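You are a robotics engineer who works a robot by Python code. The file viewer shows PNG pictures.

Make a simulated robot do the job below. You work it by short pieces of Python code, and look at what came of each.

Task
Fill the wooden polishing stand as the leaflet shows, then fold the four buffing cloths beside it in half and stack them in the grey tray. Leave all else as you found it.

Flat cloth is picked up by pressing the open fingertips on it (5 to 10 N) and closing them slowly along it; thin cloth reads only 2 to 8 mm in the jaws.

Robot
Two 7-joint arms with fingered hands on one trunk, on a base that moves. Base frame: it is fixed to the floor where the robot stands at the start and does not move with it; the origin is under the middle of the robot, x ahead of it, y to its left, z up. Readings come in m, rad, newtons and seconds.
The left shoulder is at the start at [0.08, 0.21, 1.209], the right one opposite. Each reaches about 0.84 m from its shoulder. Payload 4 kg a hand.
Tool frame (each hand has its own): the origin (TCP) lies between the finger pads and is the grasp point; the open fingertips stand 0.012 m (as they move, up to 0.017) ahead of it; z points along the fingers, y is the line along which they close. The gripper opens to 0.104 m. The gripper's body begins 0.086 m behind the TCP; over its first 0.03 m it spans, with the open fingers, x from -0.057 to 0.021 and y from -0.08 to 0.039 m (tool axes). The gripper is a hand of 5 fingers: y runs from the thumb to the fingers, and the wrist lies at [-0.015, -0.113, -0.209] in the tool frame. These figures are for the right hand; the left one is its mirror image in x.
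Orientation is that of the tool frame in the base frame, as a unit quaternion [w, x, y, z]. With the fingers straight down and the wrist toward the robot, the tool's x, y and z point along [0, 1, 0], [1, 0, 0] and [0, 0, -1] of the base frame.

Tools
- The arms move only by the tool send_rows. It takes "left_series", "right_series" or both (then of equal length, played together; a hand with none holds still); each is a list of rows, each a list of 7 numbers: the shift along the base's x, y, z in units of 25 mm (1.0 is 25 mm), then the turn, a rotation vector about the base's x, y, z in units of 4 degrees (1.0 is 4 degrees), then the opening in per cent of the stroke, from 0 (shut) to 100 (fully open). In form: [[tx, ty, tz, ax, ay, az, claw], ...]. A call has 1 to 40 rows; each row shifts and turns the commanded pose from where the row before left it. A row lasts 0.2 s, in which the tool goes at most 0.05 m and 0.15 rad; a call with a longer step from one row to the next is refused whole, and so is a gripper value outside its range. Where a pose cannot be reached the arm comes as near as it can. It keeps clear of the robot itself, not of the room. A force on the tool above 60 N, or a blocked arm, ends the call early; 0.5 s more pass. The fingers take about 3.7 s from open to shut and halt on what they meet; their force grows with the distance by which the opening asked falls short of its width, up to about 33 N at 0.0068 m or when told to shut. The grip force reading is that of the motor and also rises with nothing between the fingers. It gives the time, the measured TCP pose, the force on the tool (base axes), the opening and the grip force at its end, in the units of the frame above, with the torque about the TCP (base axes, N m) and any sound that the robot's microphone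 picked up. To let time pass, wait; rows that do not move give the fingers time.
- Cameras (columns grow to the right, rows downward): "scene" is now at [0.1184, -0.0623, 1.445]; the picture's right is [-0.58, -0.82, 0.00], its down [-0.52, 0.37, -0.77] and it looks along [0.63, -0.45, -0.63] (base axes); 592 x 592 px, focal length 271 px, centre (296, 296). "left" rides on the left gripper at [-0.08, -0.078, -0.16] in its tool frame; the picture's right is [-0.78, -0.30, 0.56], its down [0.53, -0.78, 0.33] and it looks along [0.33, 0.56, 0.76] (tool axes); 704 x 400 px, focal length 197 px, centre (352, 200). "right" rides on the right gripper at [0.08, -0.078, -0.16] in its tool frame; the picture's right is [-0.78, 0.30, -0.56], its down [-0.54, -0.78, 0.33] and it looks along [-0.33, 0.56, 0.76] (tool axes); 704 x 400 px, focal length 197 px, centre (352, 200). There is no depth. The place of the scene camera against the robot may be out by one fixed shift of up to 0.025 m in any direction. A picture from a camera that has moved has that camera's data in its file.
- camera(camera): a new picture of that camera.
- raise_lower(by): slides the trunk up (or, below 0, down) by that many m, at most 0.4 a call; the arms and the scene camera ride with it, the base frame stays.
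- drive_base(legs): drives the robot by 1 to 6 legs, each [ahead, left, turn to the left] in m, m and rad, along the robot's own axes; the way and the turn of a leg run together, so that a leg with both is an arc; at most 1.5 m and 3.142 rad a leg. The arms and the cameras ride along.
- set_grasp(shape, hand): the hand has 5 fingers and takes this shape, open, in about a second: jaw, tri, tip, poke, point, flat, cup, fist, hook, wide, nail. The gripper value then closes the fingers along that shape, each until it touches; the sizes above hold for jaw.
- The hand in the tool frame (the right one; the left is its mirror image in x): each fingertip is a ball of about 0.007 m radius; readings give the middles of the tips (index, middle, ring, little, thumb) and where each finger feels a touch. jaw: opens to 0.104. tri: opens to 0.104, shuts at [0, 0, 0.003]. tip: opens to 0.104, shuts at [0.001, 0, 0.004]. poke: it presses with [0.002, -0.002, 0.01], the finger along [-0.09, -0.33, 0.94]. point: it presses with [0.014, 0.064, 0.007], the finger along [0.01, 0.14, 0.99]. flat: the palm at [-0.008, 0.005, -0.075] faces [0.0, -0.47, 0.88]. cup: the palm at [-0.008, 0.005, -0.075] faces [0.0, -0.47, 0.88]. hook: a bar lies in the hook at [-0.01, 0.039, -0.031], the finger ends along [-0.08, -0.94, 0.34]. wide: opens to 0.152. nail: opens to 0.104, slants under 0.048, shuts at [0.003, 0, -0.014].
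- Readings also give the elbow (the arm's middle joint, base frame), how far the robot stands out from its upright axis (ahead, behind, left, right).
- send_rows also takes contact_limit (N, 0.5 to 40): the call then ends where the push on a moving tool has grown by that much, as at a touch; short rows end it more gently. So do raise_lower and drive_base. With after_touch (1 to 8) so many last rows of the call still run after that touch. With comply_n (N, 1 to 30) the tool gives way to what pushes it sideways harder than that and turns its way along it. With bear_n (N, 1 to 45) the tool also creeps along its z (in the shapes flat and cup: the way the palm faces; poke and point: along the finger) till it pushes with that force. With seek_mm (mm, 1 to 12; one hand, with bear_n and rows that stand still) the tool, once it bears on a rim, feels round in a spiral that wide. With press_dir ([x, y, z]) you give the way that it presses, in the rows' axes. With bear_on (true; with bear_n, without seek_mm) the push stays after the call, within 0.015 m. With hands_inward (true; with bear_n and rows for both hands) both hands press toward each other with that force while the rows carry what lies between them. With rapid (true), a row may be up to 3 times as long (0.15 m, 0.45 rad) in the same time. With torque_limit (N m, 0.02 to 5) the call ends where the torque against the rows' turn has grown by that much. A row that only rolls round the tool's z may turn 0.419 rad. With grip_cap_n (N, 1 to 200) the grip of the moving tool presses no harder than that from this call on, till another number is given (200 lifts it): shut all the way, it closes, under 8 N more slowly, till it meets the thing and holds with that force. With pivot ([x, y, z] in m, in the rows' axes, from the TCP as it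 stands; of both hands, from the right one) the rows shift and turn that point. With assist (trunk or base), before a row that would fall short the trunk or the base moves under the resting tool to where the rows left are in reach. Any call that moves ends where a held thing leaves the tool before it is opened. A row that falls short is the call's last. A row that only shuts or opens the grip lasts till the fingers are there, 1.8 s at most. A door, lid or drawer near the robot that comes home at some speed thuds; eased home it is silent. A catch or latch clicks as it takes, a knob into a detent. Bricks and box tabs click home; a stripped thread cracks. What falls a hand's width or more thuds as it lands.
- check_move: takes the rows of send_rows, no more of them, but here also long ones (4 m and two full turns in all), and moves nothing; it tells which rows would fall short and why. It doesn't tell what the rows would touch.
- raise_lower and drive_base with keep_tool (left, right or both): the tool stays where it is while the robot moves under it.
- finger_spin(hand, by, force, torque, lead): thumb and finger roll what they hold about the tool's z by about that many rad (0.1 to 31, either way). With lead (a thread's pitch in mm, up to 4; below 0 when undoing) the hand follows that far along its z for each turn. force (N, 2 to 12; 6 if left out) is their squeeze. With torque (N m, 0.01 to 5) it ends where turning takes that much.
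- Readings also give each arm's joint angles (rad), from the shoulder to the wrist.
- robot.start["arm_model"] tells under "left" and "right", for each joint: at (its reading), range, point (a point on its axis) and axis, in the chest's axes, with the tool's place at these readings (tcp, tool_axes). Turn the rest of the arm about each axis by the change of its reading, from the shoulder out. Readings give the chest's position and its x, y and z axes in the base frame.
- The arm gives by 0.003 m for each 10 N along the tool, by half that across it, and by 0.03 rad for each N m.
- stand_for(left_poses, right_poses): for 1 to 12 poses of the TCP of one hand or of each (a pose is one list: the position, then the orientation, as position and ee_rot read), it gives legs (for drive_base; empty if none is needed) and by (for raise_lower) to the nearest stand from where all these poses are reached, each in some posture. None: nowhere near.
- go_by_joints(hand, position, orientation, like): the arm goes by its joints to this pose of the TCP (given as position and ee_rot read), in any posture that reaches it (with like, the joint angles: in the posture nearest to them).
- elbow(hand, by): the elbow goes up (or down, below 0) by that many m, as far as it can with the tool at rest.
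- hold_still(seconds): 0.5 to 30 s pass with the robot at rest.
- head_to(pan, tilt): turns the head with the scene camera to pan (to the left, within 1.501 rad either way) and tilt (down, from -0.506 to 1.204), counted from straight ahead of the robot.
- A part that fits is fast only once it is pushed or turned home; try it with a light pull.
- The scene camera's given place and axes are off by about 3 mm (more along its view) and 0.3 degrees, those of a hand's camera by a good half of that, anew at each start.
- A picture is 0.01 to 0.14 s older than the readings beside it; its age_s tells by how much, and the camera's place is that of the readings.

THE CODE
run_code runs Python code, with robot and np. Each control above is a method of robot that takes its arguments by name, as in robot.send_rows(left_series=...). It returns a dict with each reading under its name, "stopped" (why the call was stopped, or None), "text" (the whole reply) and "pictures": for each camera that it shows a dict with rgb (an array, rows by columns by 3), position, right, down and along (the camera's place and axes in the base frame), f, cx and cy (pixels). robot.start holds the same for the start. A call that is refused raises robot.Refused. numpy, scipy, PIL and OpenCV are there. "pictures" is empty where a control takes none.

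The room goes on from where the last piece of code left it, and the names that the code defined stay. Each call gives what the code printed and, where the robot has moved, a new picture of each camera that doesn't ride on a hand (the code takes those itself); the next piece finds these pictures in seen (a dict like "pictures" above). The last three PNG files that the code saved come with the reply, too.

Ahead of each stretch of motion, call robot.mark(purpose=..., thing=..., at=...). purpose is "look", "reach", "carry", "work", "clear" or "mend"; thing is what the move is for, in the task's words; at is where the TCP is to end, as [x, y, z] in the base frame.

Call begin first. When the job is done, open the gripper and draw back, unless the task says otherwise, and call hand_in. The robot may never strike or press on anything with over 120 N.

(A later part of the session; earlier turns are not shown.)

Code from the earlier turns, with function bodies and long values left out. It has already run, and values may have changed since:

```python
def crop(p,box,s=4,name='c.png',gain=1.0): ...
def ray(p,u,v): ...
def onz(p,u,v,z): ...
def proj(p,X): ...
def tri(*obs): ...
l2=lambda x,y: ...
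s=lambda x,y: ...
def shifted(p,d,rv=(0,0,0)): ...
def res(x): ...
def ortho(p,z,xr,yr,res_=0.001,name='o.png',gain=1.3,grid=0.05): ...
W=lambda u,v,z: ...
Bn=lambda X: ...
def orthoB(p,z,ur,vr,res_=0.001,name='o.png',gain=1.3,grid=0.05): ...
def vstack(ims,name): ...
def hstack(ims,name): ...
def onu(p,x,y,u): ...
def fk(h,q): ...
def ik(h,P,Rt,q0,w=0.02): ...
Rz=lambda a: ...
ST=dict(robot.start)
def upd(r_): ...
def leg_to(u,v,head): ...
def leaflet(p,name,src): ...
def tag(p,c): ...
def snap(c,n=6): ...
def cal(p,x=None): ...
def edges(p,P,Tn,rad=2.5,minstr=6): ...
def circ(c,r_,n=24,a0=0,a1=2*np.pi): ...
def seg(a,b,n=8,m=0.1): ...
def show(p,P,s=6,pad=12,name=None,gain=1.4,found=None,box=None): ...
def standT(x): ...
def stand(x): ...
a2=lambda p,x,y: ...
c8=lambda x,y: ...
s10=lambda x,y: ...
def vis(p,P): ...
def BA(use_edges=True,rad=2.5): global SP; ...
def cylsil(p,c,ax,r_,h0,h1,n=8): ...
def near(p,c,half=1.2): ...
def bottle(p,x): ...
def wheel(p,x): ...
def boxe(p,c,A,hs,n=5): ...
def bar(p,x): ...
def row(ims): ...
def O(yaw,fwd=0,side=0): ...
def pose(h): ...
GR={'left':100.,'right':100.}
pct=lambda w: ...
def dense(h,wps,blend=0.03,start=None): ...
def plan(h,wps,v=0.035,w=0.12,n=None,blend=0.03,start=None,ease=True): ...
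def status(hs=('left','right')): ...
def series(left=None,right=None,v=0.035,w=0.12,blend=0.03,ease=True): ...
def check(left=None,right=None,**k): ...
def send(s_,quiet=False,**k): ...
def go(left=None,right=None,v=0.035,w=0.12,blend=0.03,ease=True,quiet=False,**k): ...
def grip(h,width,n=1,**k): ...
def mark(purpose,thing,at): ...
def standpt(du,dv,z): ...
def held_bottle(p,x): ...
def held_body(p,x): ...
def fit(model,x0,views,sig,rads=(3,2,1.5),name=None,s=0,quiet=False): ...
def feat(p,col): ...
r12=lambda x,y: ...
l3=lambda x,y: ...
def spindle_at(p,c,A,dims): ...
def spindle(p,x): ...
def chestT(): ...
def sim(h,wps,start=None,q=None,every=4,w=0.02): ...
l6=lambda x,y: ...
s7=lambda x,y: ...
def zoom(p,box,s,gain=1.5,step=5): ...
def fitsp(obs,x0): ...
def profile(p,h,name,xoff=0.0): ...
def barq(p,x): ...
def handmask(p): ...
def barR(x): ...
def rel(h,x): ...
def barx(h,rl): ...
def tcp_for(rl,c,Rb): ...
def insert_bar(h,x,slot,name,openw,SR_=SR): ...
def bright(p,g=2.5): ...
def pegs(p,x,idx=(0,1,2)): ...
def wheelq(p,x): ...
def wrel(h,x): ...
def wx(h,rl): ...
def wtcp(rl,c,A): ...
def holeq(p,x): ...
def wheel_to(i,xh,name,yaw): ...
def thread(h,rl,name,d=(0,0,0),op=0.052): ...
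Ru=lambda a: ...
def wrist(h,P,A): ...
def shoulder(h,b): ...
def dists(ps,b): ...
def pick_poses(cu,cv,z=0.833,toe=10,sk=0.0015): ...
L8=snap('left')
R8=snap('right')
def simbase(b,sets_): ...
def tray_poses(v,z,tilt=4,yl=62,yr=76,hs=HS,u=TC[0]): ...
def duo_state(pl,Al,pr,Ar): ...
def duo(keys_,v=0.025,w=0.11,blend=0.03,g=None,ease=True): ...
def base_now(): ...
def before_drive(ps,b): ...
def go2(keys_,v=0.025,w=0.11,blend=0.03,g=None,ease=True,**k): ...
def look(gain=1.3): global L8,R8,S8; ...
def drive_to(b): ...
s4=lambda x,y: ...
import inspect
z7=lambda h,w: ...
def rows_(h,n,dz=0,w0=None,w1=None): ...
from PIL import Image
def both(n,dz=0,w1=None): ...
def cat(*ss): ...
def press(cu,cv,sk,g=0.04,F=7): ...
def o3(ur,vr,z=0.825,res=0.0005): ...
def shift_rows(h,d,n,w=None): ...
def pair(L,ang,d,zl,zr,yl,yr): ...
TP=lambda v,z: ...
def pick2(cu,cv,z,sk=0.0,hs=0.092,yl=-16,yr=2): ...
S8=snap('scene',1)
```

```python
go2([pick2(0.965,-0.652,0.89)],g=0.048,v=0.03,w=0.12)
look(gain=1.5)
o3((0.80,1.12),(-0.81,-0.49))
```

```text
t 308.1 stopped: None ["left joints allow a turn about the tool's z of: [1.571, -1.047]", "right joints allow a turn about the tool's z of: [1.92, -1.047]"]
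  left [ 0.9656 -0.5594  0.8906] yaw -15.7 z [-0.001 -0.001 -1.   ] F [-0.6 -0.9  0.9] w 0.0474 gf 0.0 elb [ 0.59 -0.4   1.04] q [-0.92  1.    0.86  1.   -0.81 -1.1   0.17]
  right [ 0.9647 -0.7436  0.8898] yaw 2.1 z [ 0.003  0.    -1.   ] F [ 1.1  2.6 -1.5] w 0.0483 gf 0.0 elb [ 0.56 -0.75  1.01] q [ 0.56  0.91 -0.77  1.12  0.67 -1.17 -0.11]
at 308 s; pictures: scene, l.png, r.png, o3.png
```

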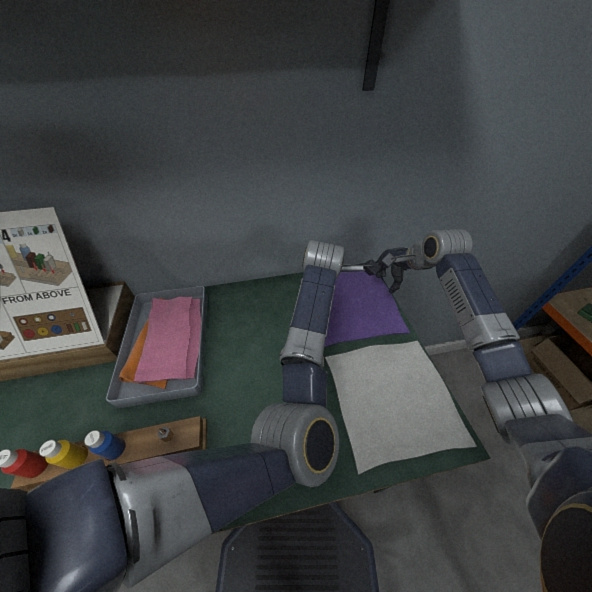

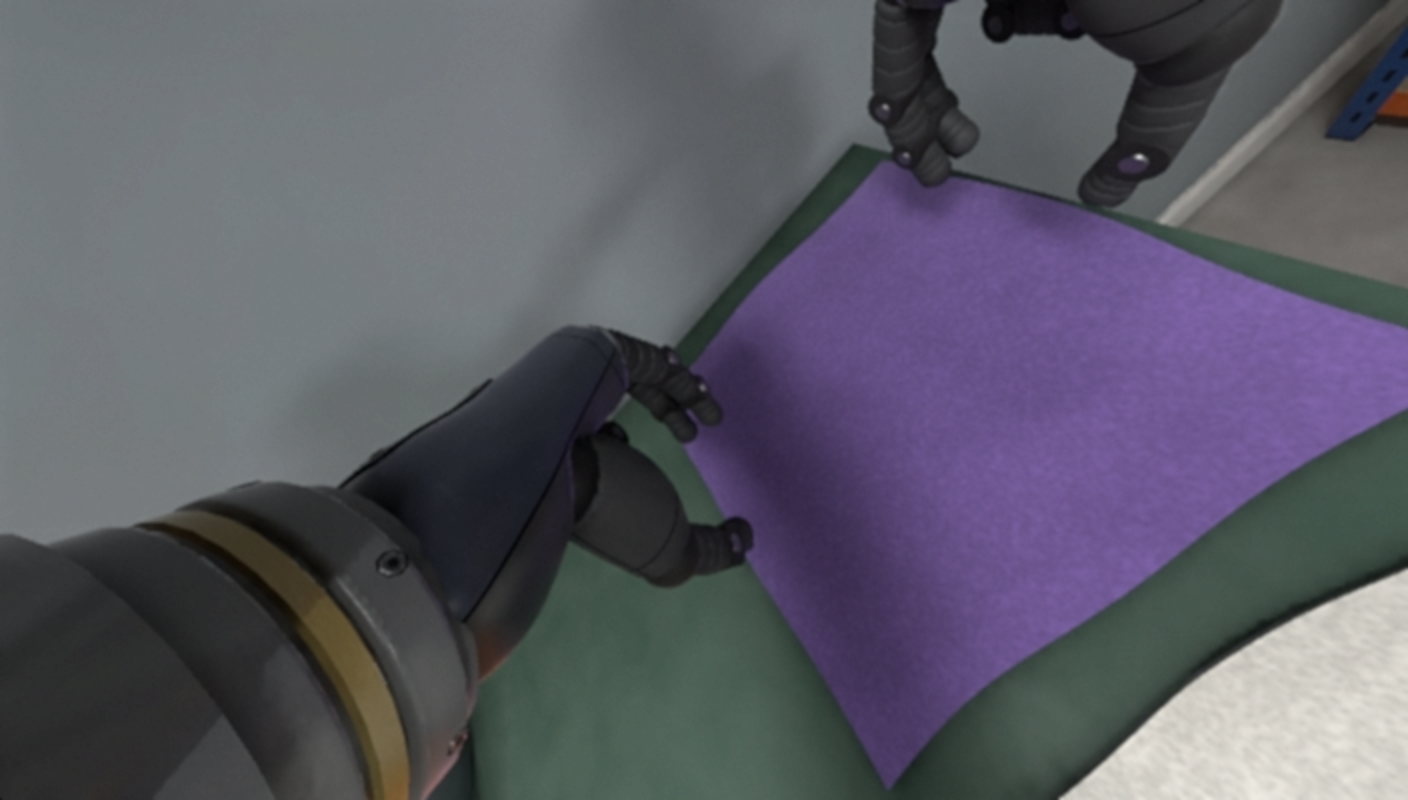

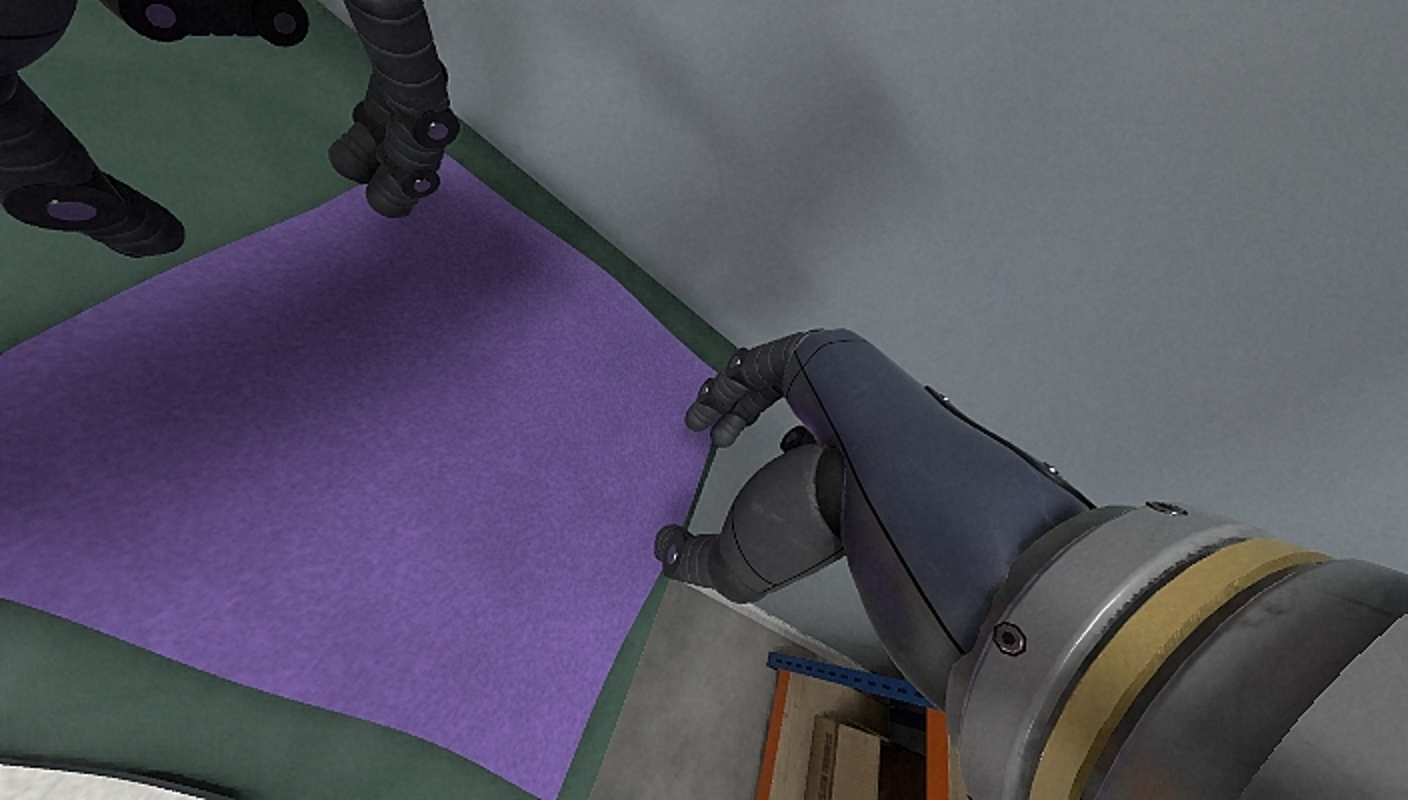

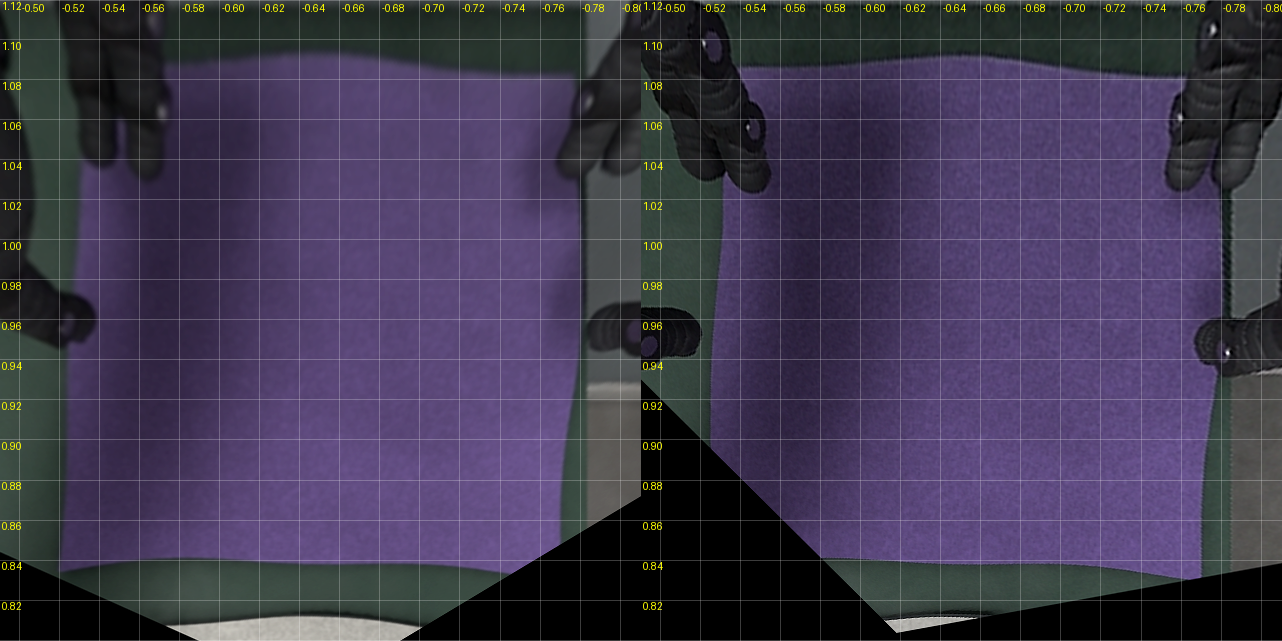

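```python
def pinch2(cu,cv,sk,g=0.048,F=7):
    go2([pick2(cu,cv,0.842,sk=sk)],g=g,v=0.02)
    send(cat(both(2,dz=-0.006),both(8)),bear_n=F)
    print(ST['left_fingertips'],ST['right_fingertips'])
    r=send(cat(both(10,w1=0),{'left_series':[[0]*7]*2,'right_series':[[0]*7]*2}),bear_n=F,grip_cap_n=16)
    GR['left']=GR['right']=0
    print(ST['left_fingertips'],ST['right_fingertips'])
    return r
r=pinch2(0.9615,-0.653,0.002)
look(gain=1.6)
o3((0.80,1.12),(-0.81,-0.49))
```

```text
t 310.0 stopped: None ["left joints allow a turn about the tool's z of: [1.396, -0.873]", "right joints allow a turn about the tool's z of: [1.92, -1.047]"]
  left [ 0.9629 -0.5613  0.841 ] yaw -16.2 z [ 0.  0. -1.] F [-1.9 -2.1  0.5] w 0.0474 gf 0.0 elb [ 0.58 -0.39  1.02] q [-0.91  0.93  0.86  0.92 -0.79 -0.99  0.22]
  right [ 0.9596 -0.7446  0.842 ] yaw 2.2 z [ 0.003 -0.002 -1.   ] F [ 2.1 -0.3 -0.4] w 0.0483 gf 0.0 elb [ 0.55 -0.74  1.  ] q [ 0.57  0.83 -0.78  1.07  0.65 -1.06 -0.16]
t 312.5 stopped: None ['left_mean force: [-1.79, -0.77, 6.7]', 'right_mean force: [1.17, -0.45, 7.46]', "left joints allow a turn about the tool's z of: [1.396, -0.873]", "right joints allow a turn about the tool's z of: [1.92, -1.047]"]
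  left [ 0.9634 -0.5615  0.834 ] yaw -16.2 z [ 0.003 -0.003 -1.   ] F [-2.1 -0.7  6.9] w 0.0476 gf 0.1 elb [ 0.59 -0.39  1.02] q [-0.9   0.93  0.86  0.89 -0.79 -0.96  0.24]
  right [ 0.9611 -0.7444  0.8342] yaw 1.9 z [ 0.003 -0.002 -1.   ] F [ 0.6 -0.3  6.4] w 0.0483 gf 0.0 elb [ 0.55 -0.74  1.  ] q [ 0.56  0.83 -0.78  1.04  0.64 -1.03 -0.17]
[[-0.0088, 0.0317, 0.0038], [0.0093, 0.0312, 0.0041], [0.0255, -0.0073, -0.0551], [0.0379, -0.0085, -0.0626], [0.0007, -0.0322, 0.0036]] [[0.0085, 0.0319, 0.0031], [-0.0092, 0.0312, 0.004], [-0.0249, -0.0072, -0.0556], [-0.0356, -0.0075, -0.0622], [-0.0006, -0.0319, 0.0023]]
t 316.8 stopped: None ['left_mean force: [0.98, -2.54, 6.76]', 'right_mean force: [4.91, -2.03, 6.61]', "left joints allow a turn about the tool's z of: [1.396, -0.873]", "right joints allow a turn about the tool's z of: [1.92, -0.873]"]
  left [ 0.965  -0.561   0.8335] yaw -16.0 z [ 0.01  -0.007 -1.   ] F [ 2.1 -2.4  8. ] w 0.009 gf 16.3 elb [ 0.58 -0.39  1.02] q [-0.9   0.92  0.86  0.9  -0.79 -0.96  0.24]
  right [ 0.9639 -0.7441  0.8338] yaw 1.7 z [ 0.013  0.001 -1.   ] F [ 6.4 -0.2  7.9] w 0.0126 gf 16.0 elb [ 0.55 -0.74  0.99] q [ 0.55  0.82 -0.77  1.04  0.64 -1.02 -0.17]
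[[-0.0086, 0.0137, 0.0049], [0.0102, 0.0095, 0.0023], [0.0252, -0.0039, -0.0665], [0.0373, -0.0048, -0.0711], [-0.003, -0.0006, 0.0009]] [[0.0094, 0.0134, 0.0035], [-0.0091, 0.0128, 0.0034], [-0.0247, -0.0046, -0.0652], [-0.0377, -0.0051, -0.0713], [0.0017, -0.005, 0.0005]]
at 317 s; pictures: scene, l.png, r.png, o3.png
```

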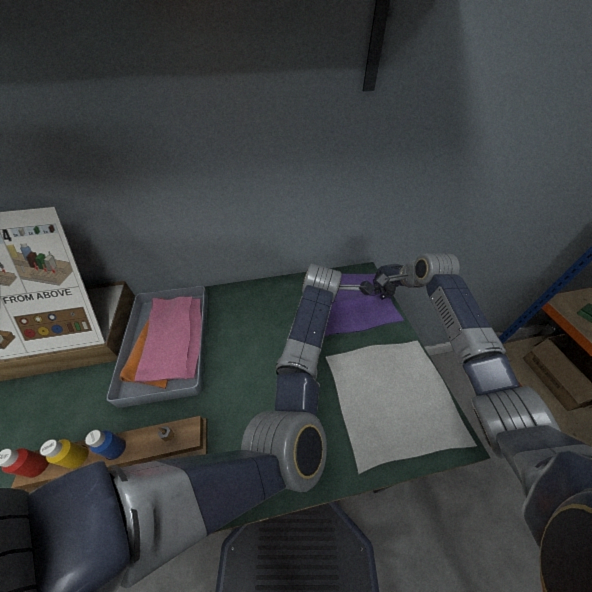

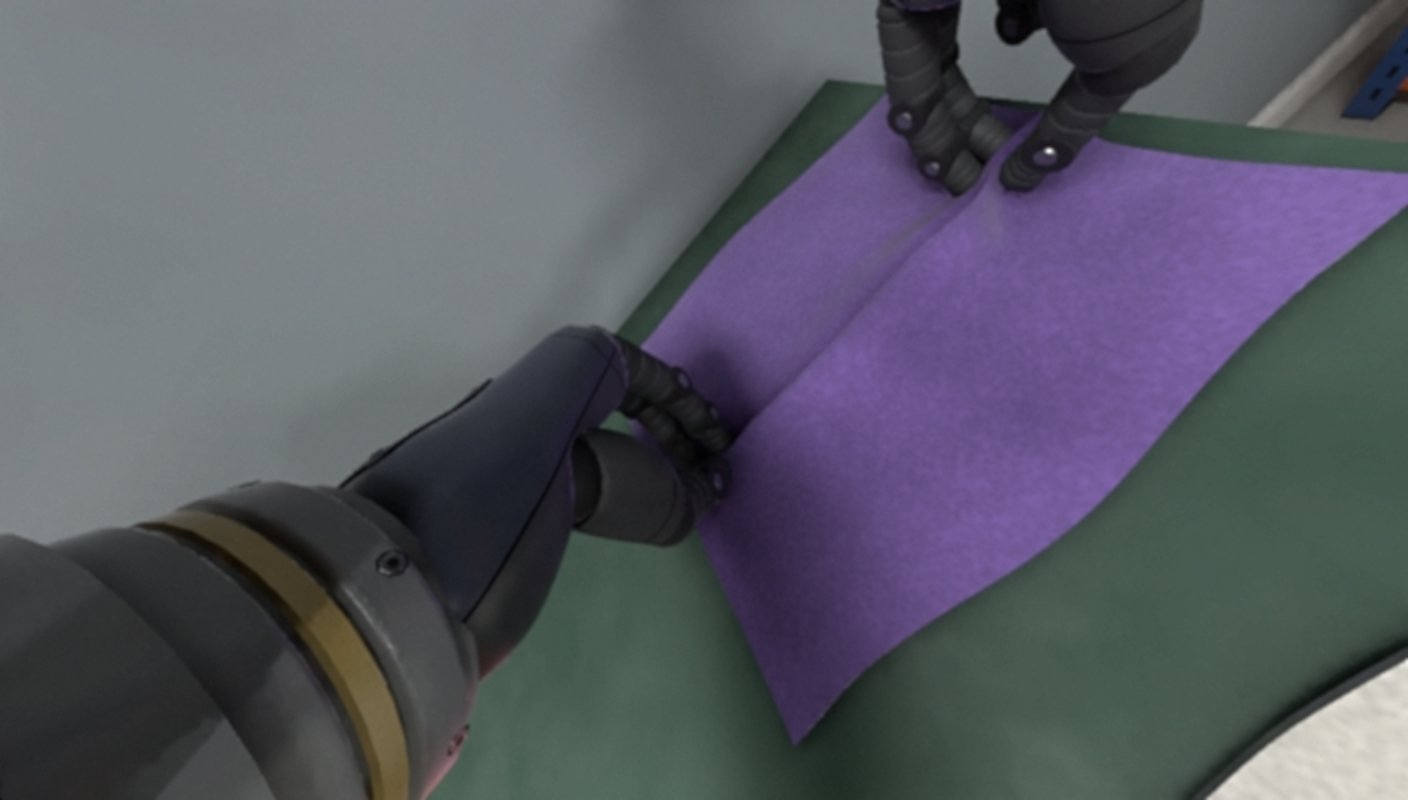

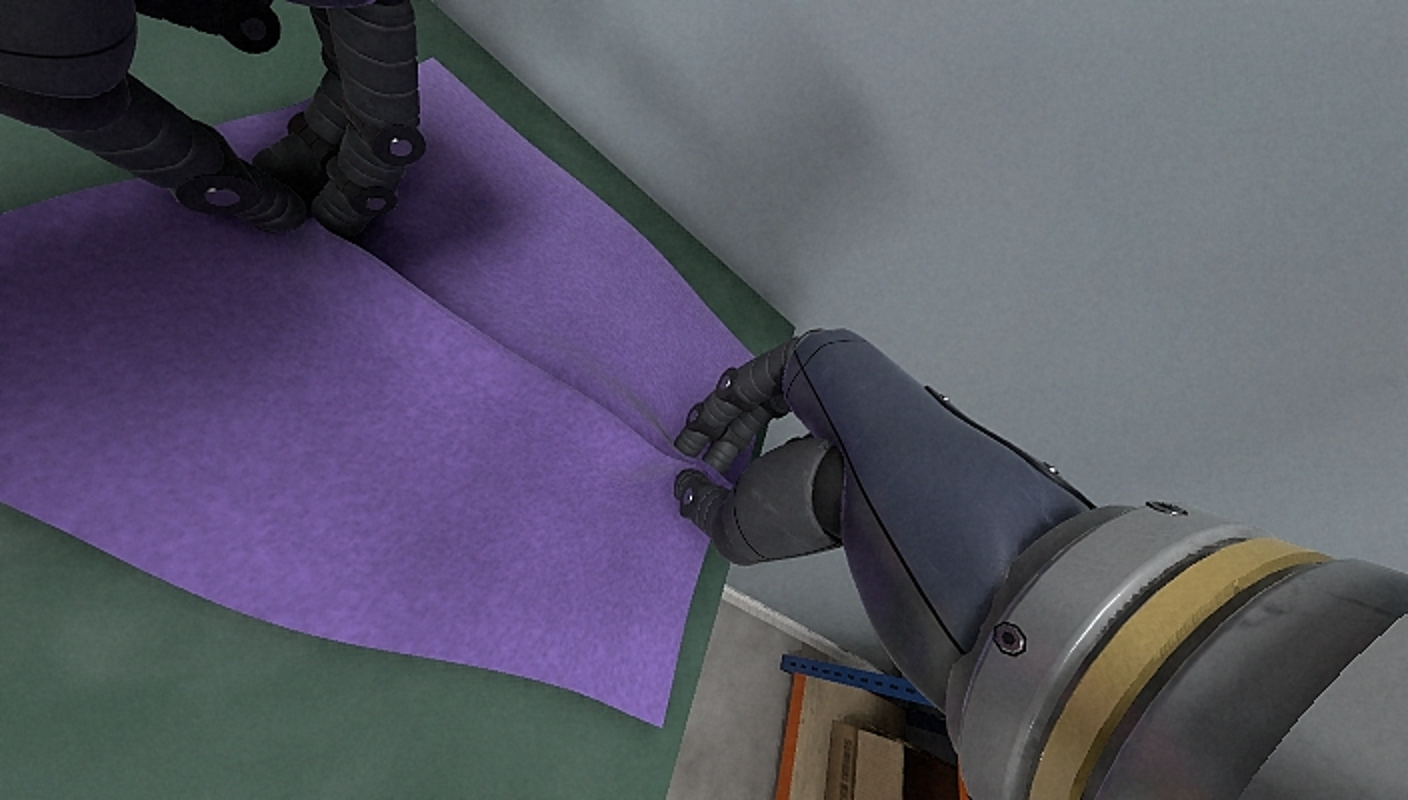

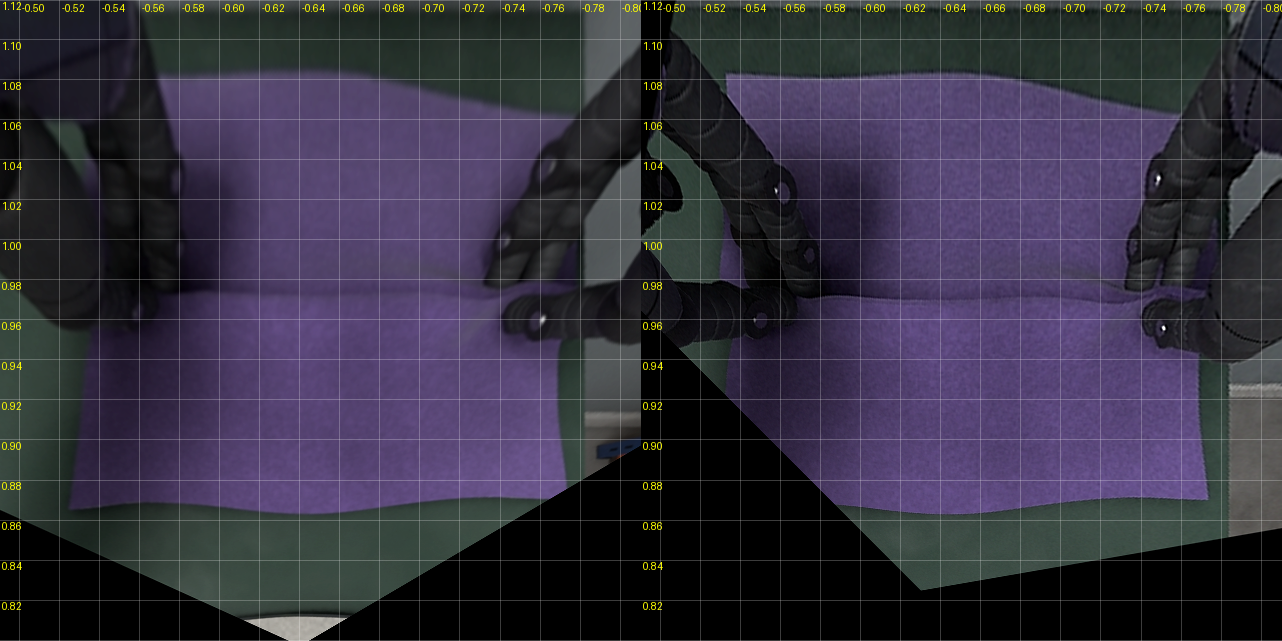

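```python
Ra=snap('right',4);La=snap('left',4)
crop(Ra,(70,40,230,160),8,'c1.png',gain=2.6)
crop(La,(430,30,570,130),8,'c2.png',gain=2.2)
crop(La,(310,190,400,280),10,'c3.png',gain=2.8)
```

```text
at 317 s; pictures: c1.png, c2.png, c3.png
```

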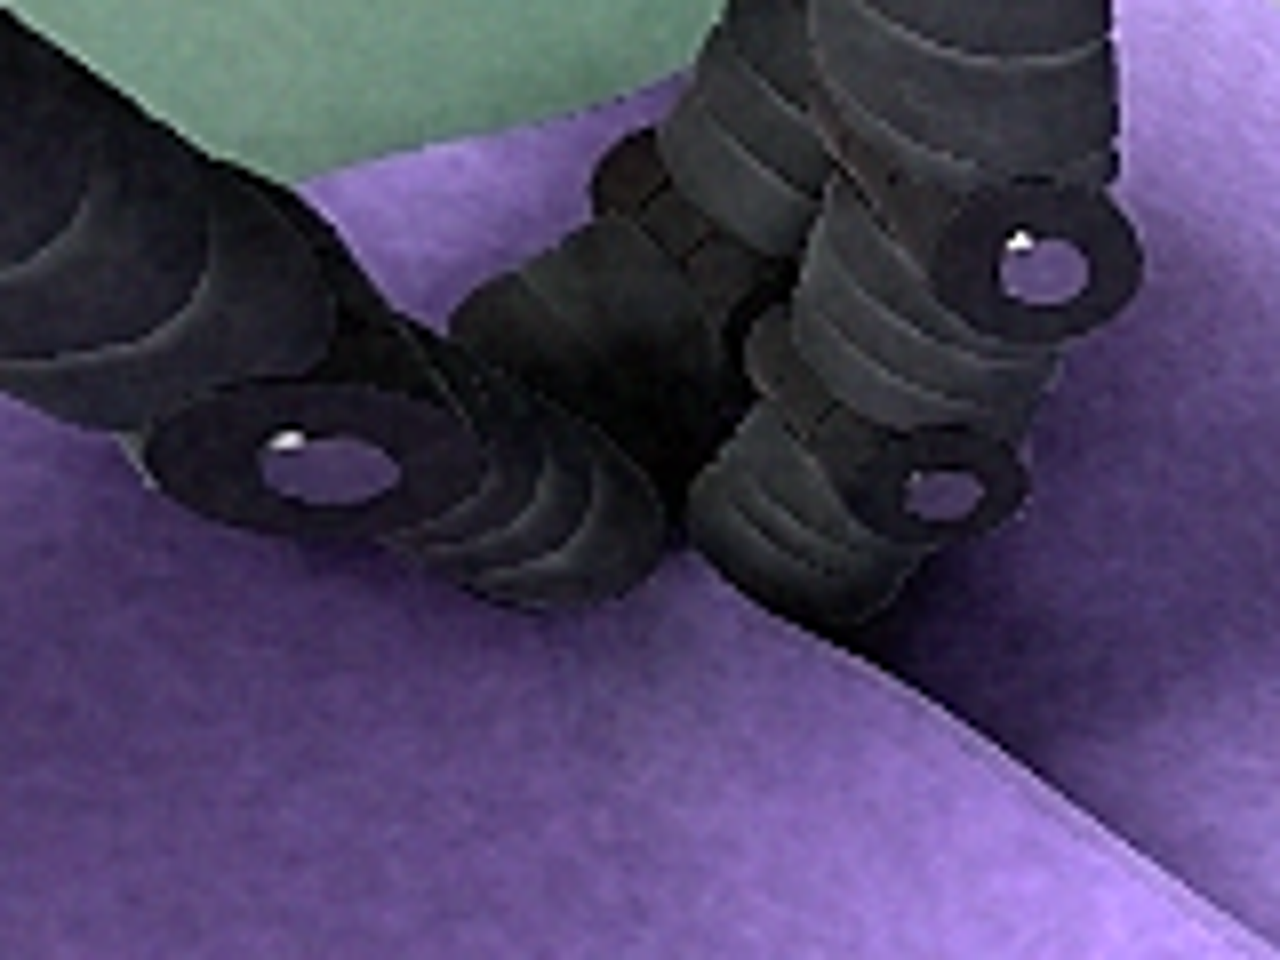

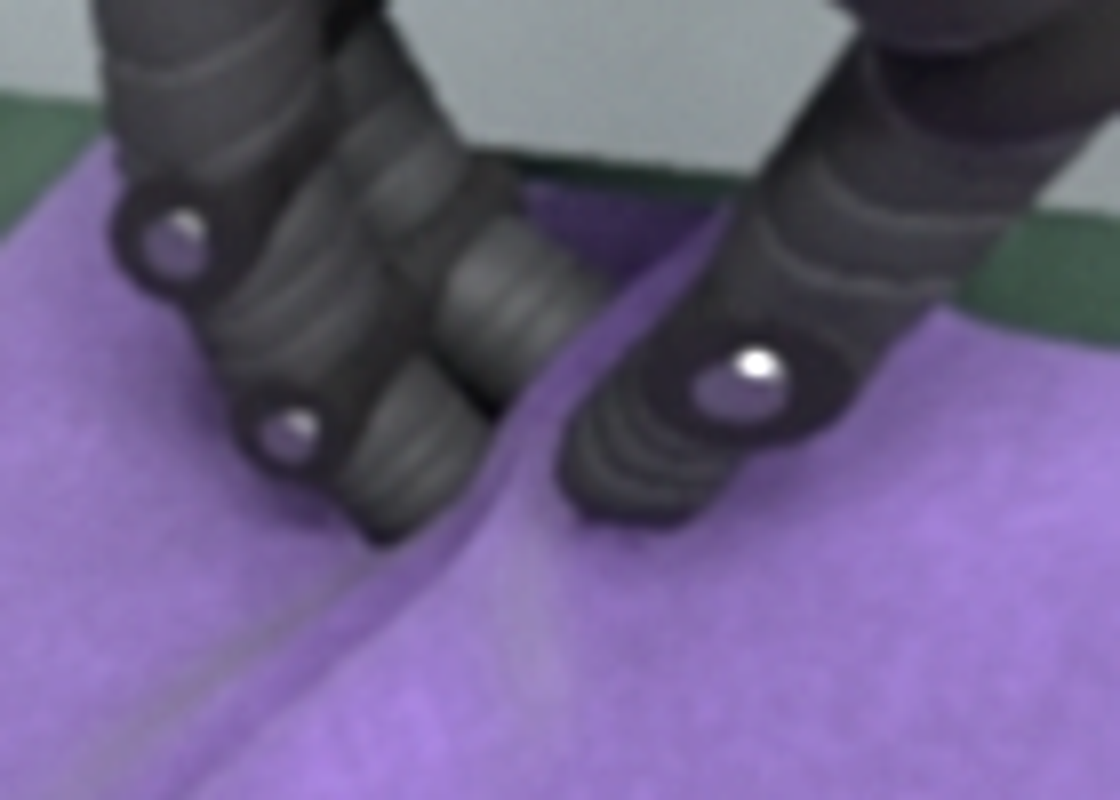

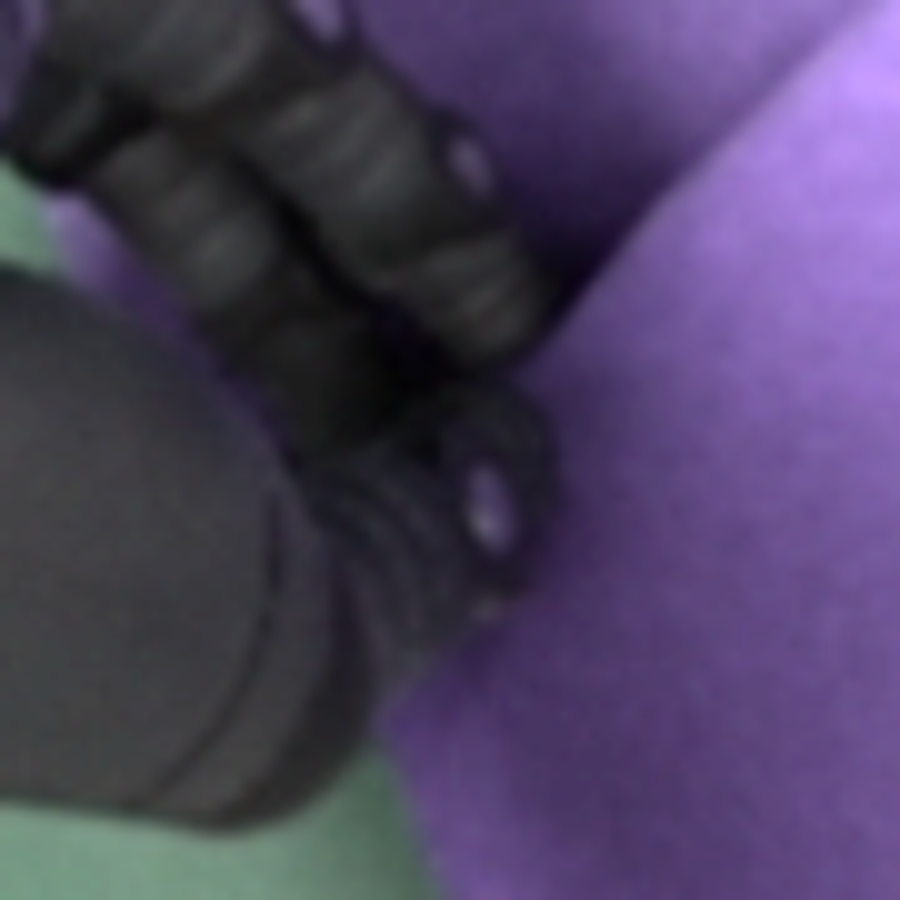

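```python
mark('mend','purple buffing cloth',(0.972,-0.561,0.834))
go(left=[((0.966,-0.561,0.842),O(-16),0.016),((0.972,-0.561,0.845),O(-14,0,0),0.042)],v=0.006,blend=0.003)
look(gain=1.6)
o3((0.80,1.12),(-0.81,-0.49))
print(O(0,3,0))
```

```text
t 318.6 stopped: None ["left joints allow a turn about the tool's z of: [1.396, -0.698]"]
  left [ 0.9699 -0.5604  0.8394] yaw -14.5 z [-0.01   0.007 -1.   ] F [-1.4 -1.3  1.3] w 0.0411 gf 0.0 elb [ 0.59 -0.39  1.02] q [-0.88  0.96  0.85  0.86 -0.82 -0.99  0.27]
[[ 0.      0.9986  0.0523]
 [ 1.      0.      0.    ]
 [ 0.      0.0523 -0.9986]]
at 319 s; pictures: scene, l.png, r.png, o3.png
```

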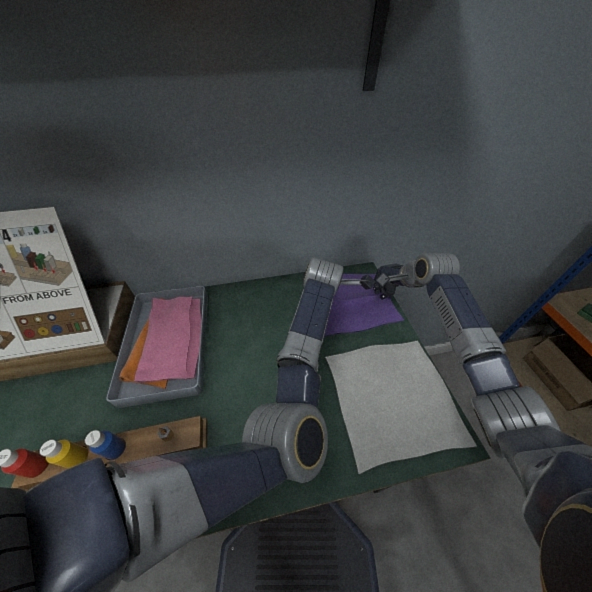

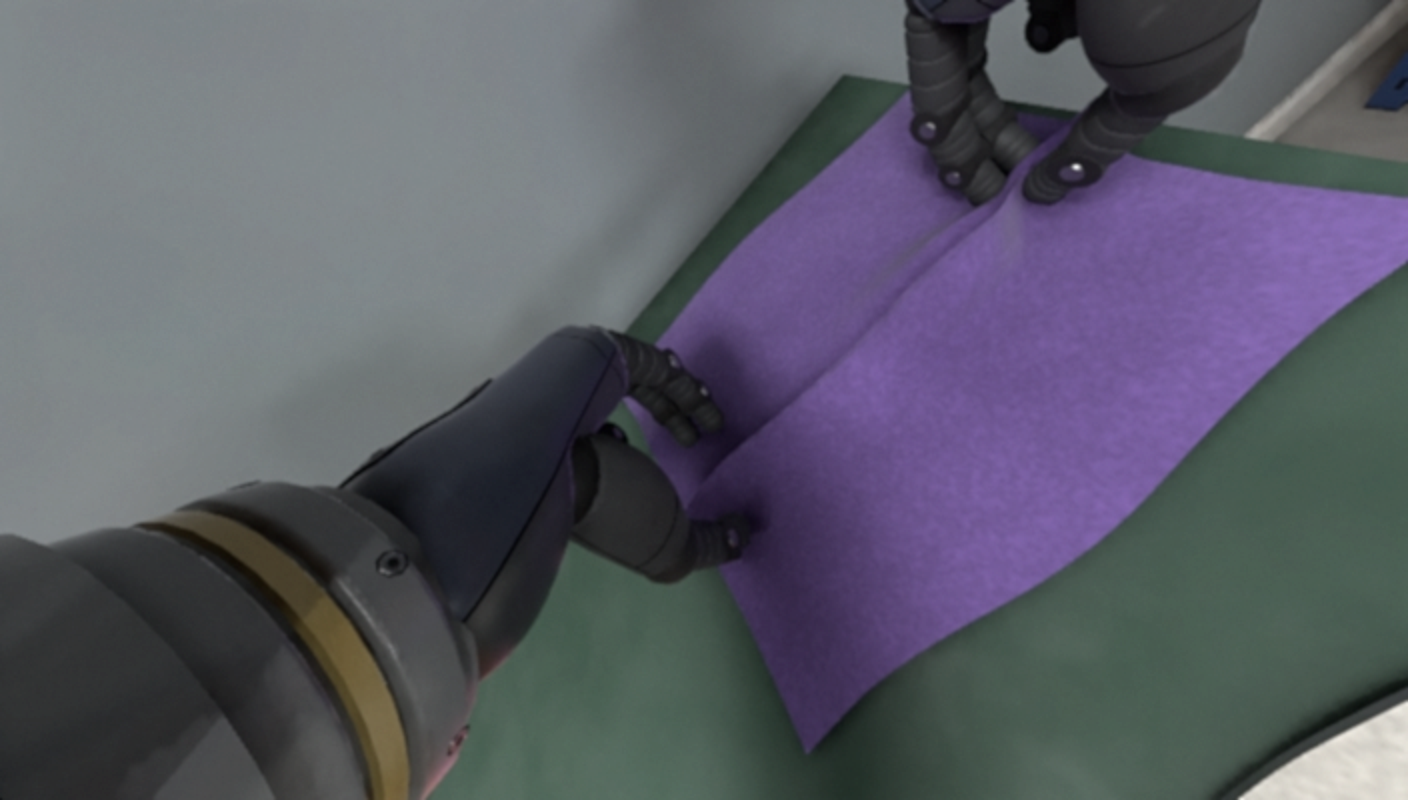

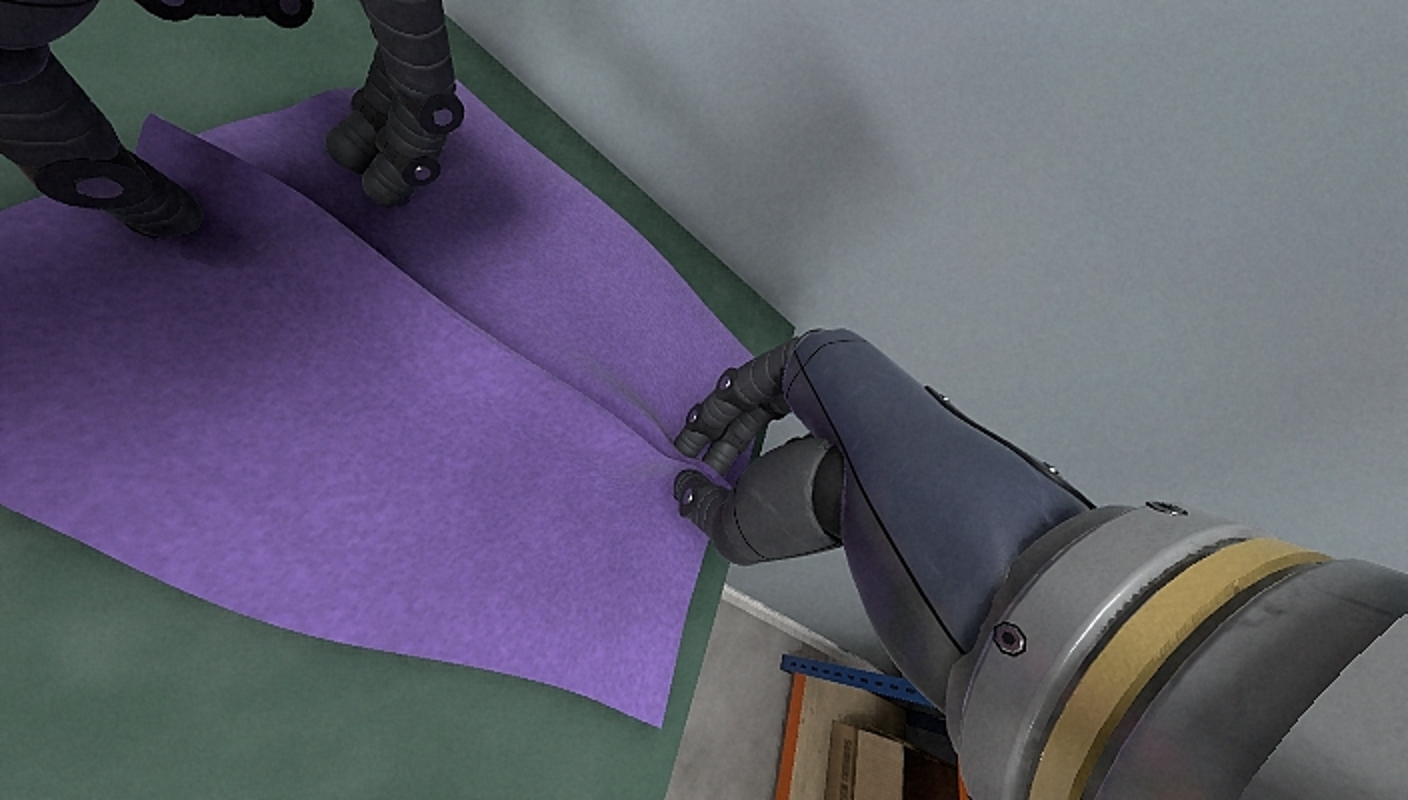

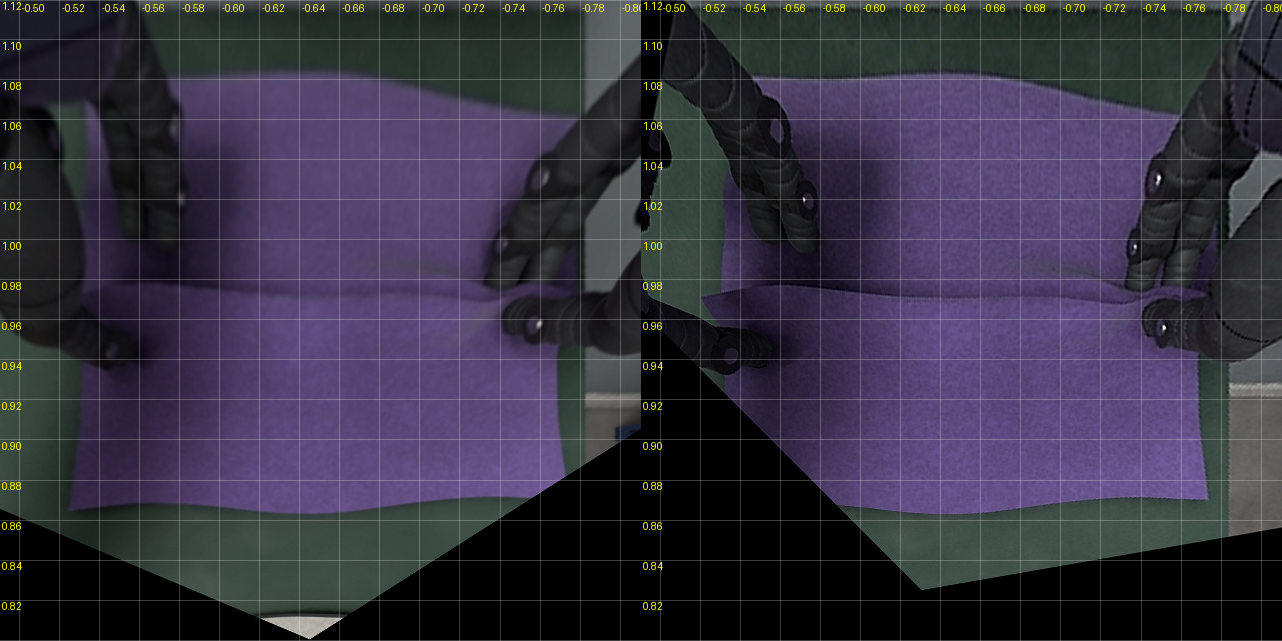

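```python
go(left=[((0.973,-0.561,0.838),O(-14,-2,0),0.034)],v=0.006,quiet=True)
send({'left_series':rows_('left',2,dz=-0.003)+rows_('left',5)},bear_n=6)
r=send({'left_series':rows_('left',7,w1=0)+[[0]*7]*2},bear_n=6)
GR['left']=0
print(ST['left_fingertips'],ST['right_fingertips'])
look(gain=1.6)
o3((0.80,1.12),(-0.81,-0.49))
```

```text
t 321.5 stopped: None ['left_mean force: [-1.02, -0.02, 5.91]', 'right_mean force: [6.18, -2.55, 8.04]', "left joints allow a turn about the tool's z of: [1.396, -0.698]"]
  left [ 0.9728 -0.5612  0.8343] yaw -13.6 z [-0.03   0.012 -0.999] F [-1.6  0.2  5.9] w 0.0347 gf 0.1 elb [ 0.6  -0.39  1.03] q [-0.85  0.98  0.84  0.8  -0.84 -0.99  0.31]
t 323.8 stopped: None ['left_mean force: [1.14, -1.79, 5.9]', 'right_mean force: [5.74, -2.25, 8.32]', "left joints allow a turn about the tool's z of: [1.396, -0.698]"]
  left [ 0.9743 -0.561   0.8345] yaw -13.5 z [-0.029  0.01  -1.   ] F [ 2.4 -1.   6.4] w 0.0117 gf 15.5 elb [ 0.6  -0.39  1.03] q [-0.85  0.98  0.84  0.8  -0.84 -0.99  0.31]
[[-0.0089, 0.0119, 0.0027], [0.0089, 0.0104, 0.0031], [0.025, -0.0057, -0.0663], [0.0369, -0.0056, -0.0704], [-0.0018, -0.0057, 0.0005]] [[0.0094, 0.0134, 0.0035], [-0.0098, 0.0121, 0.003], [-0.0247, -0.0046, -0.0652], [-0.0377, -0.0051, -0.0713], [0.0017, -0.005, 0.0005]]
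at 324 s; pictures: scene, l.png, r.png, o3.png
```

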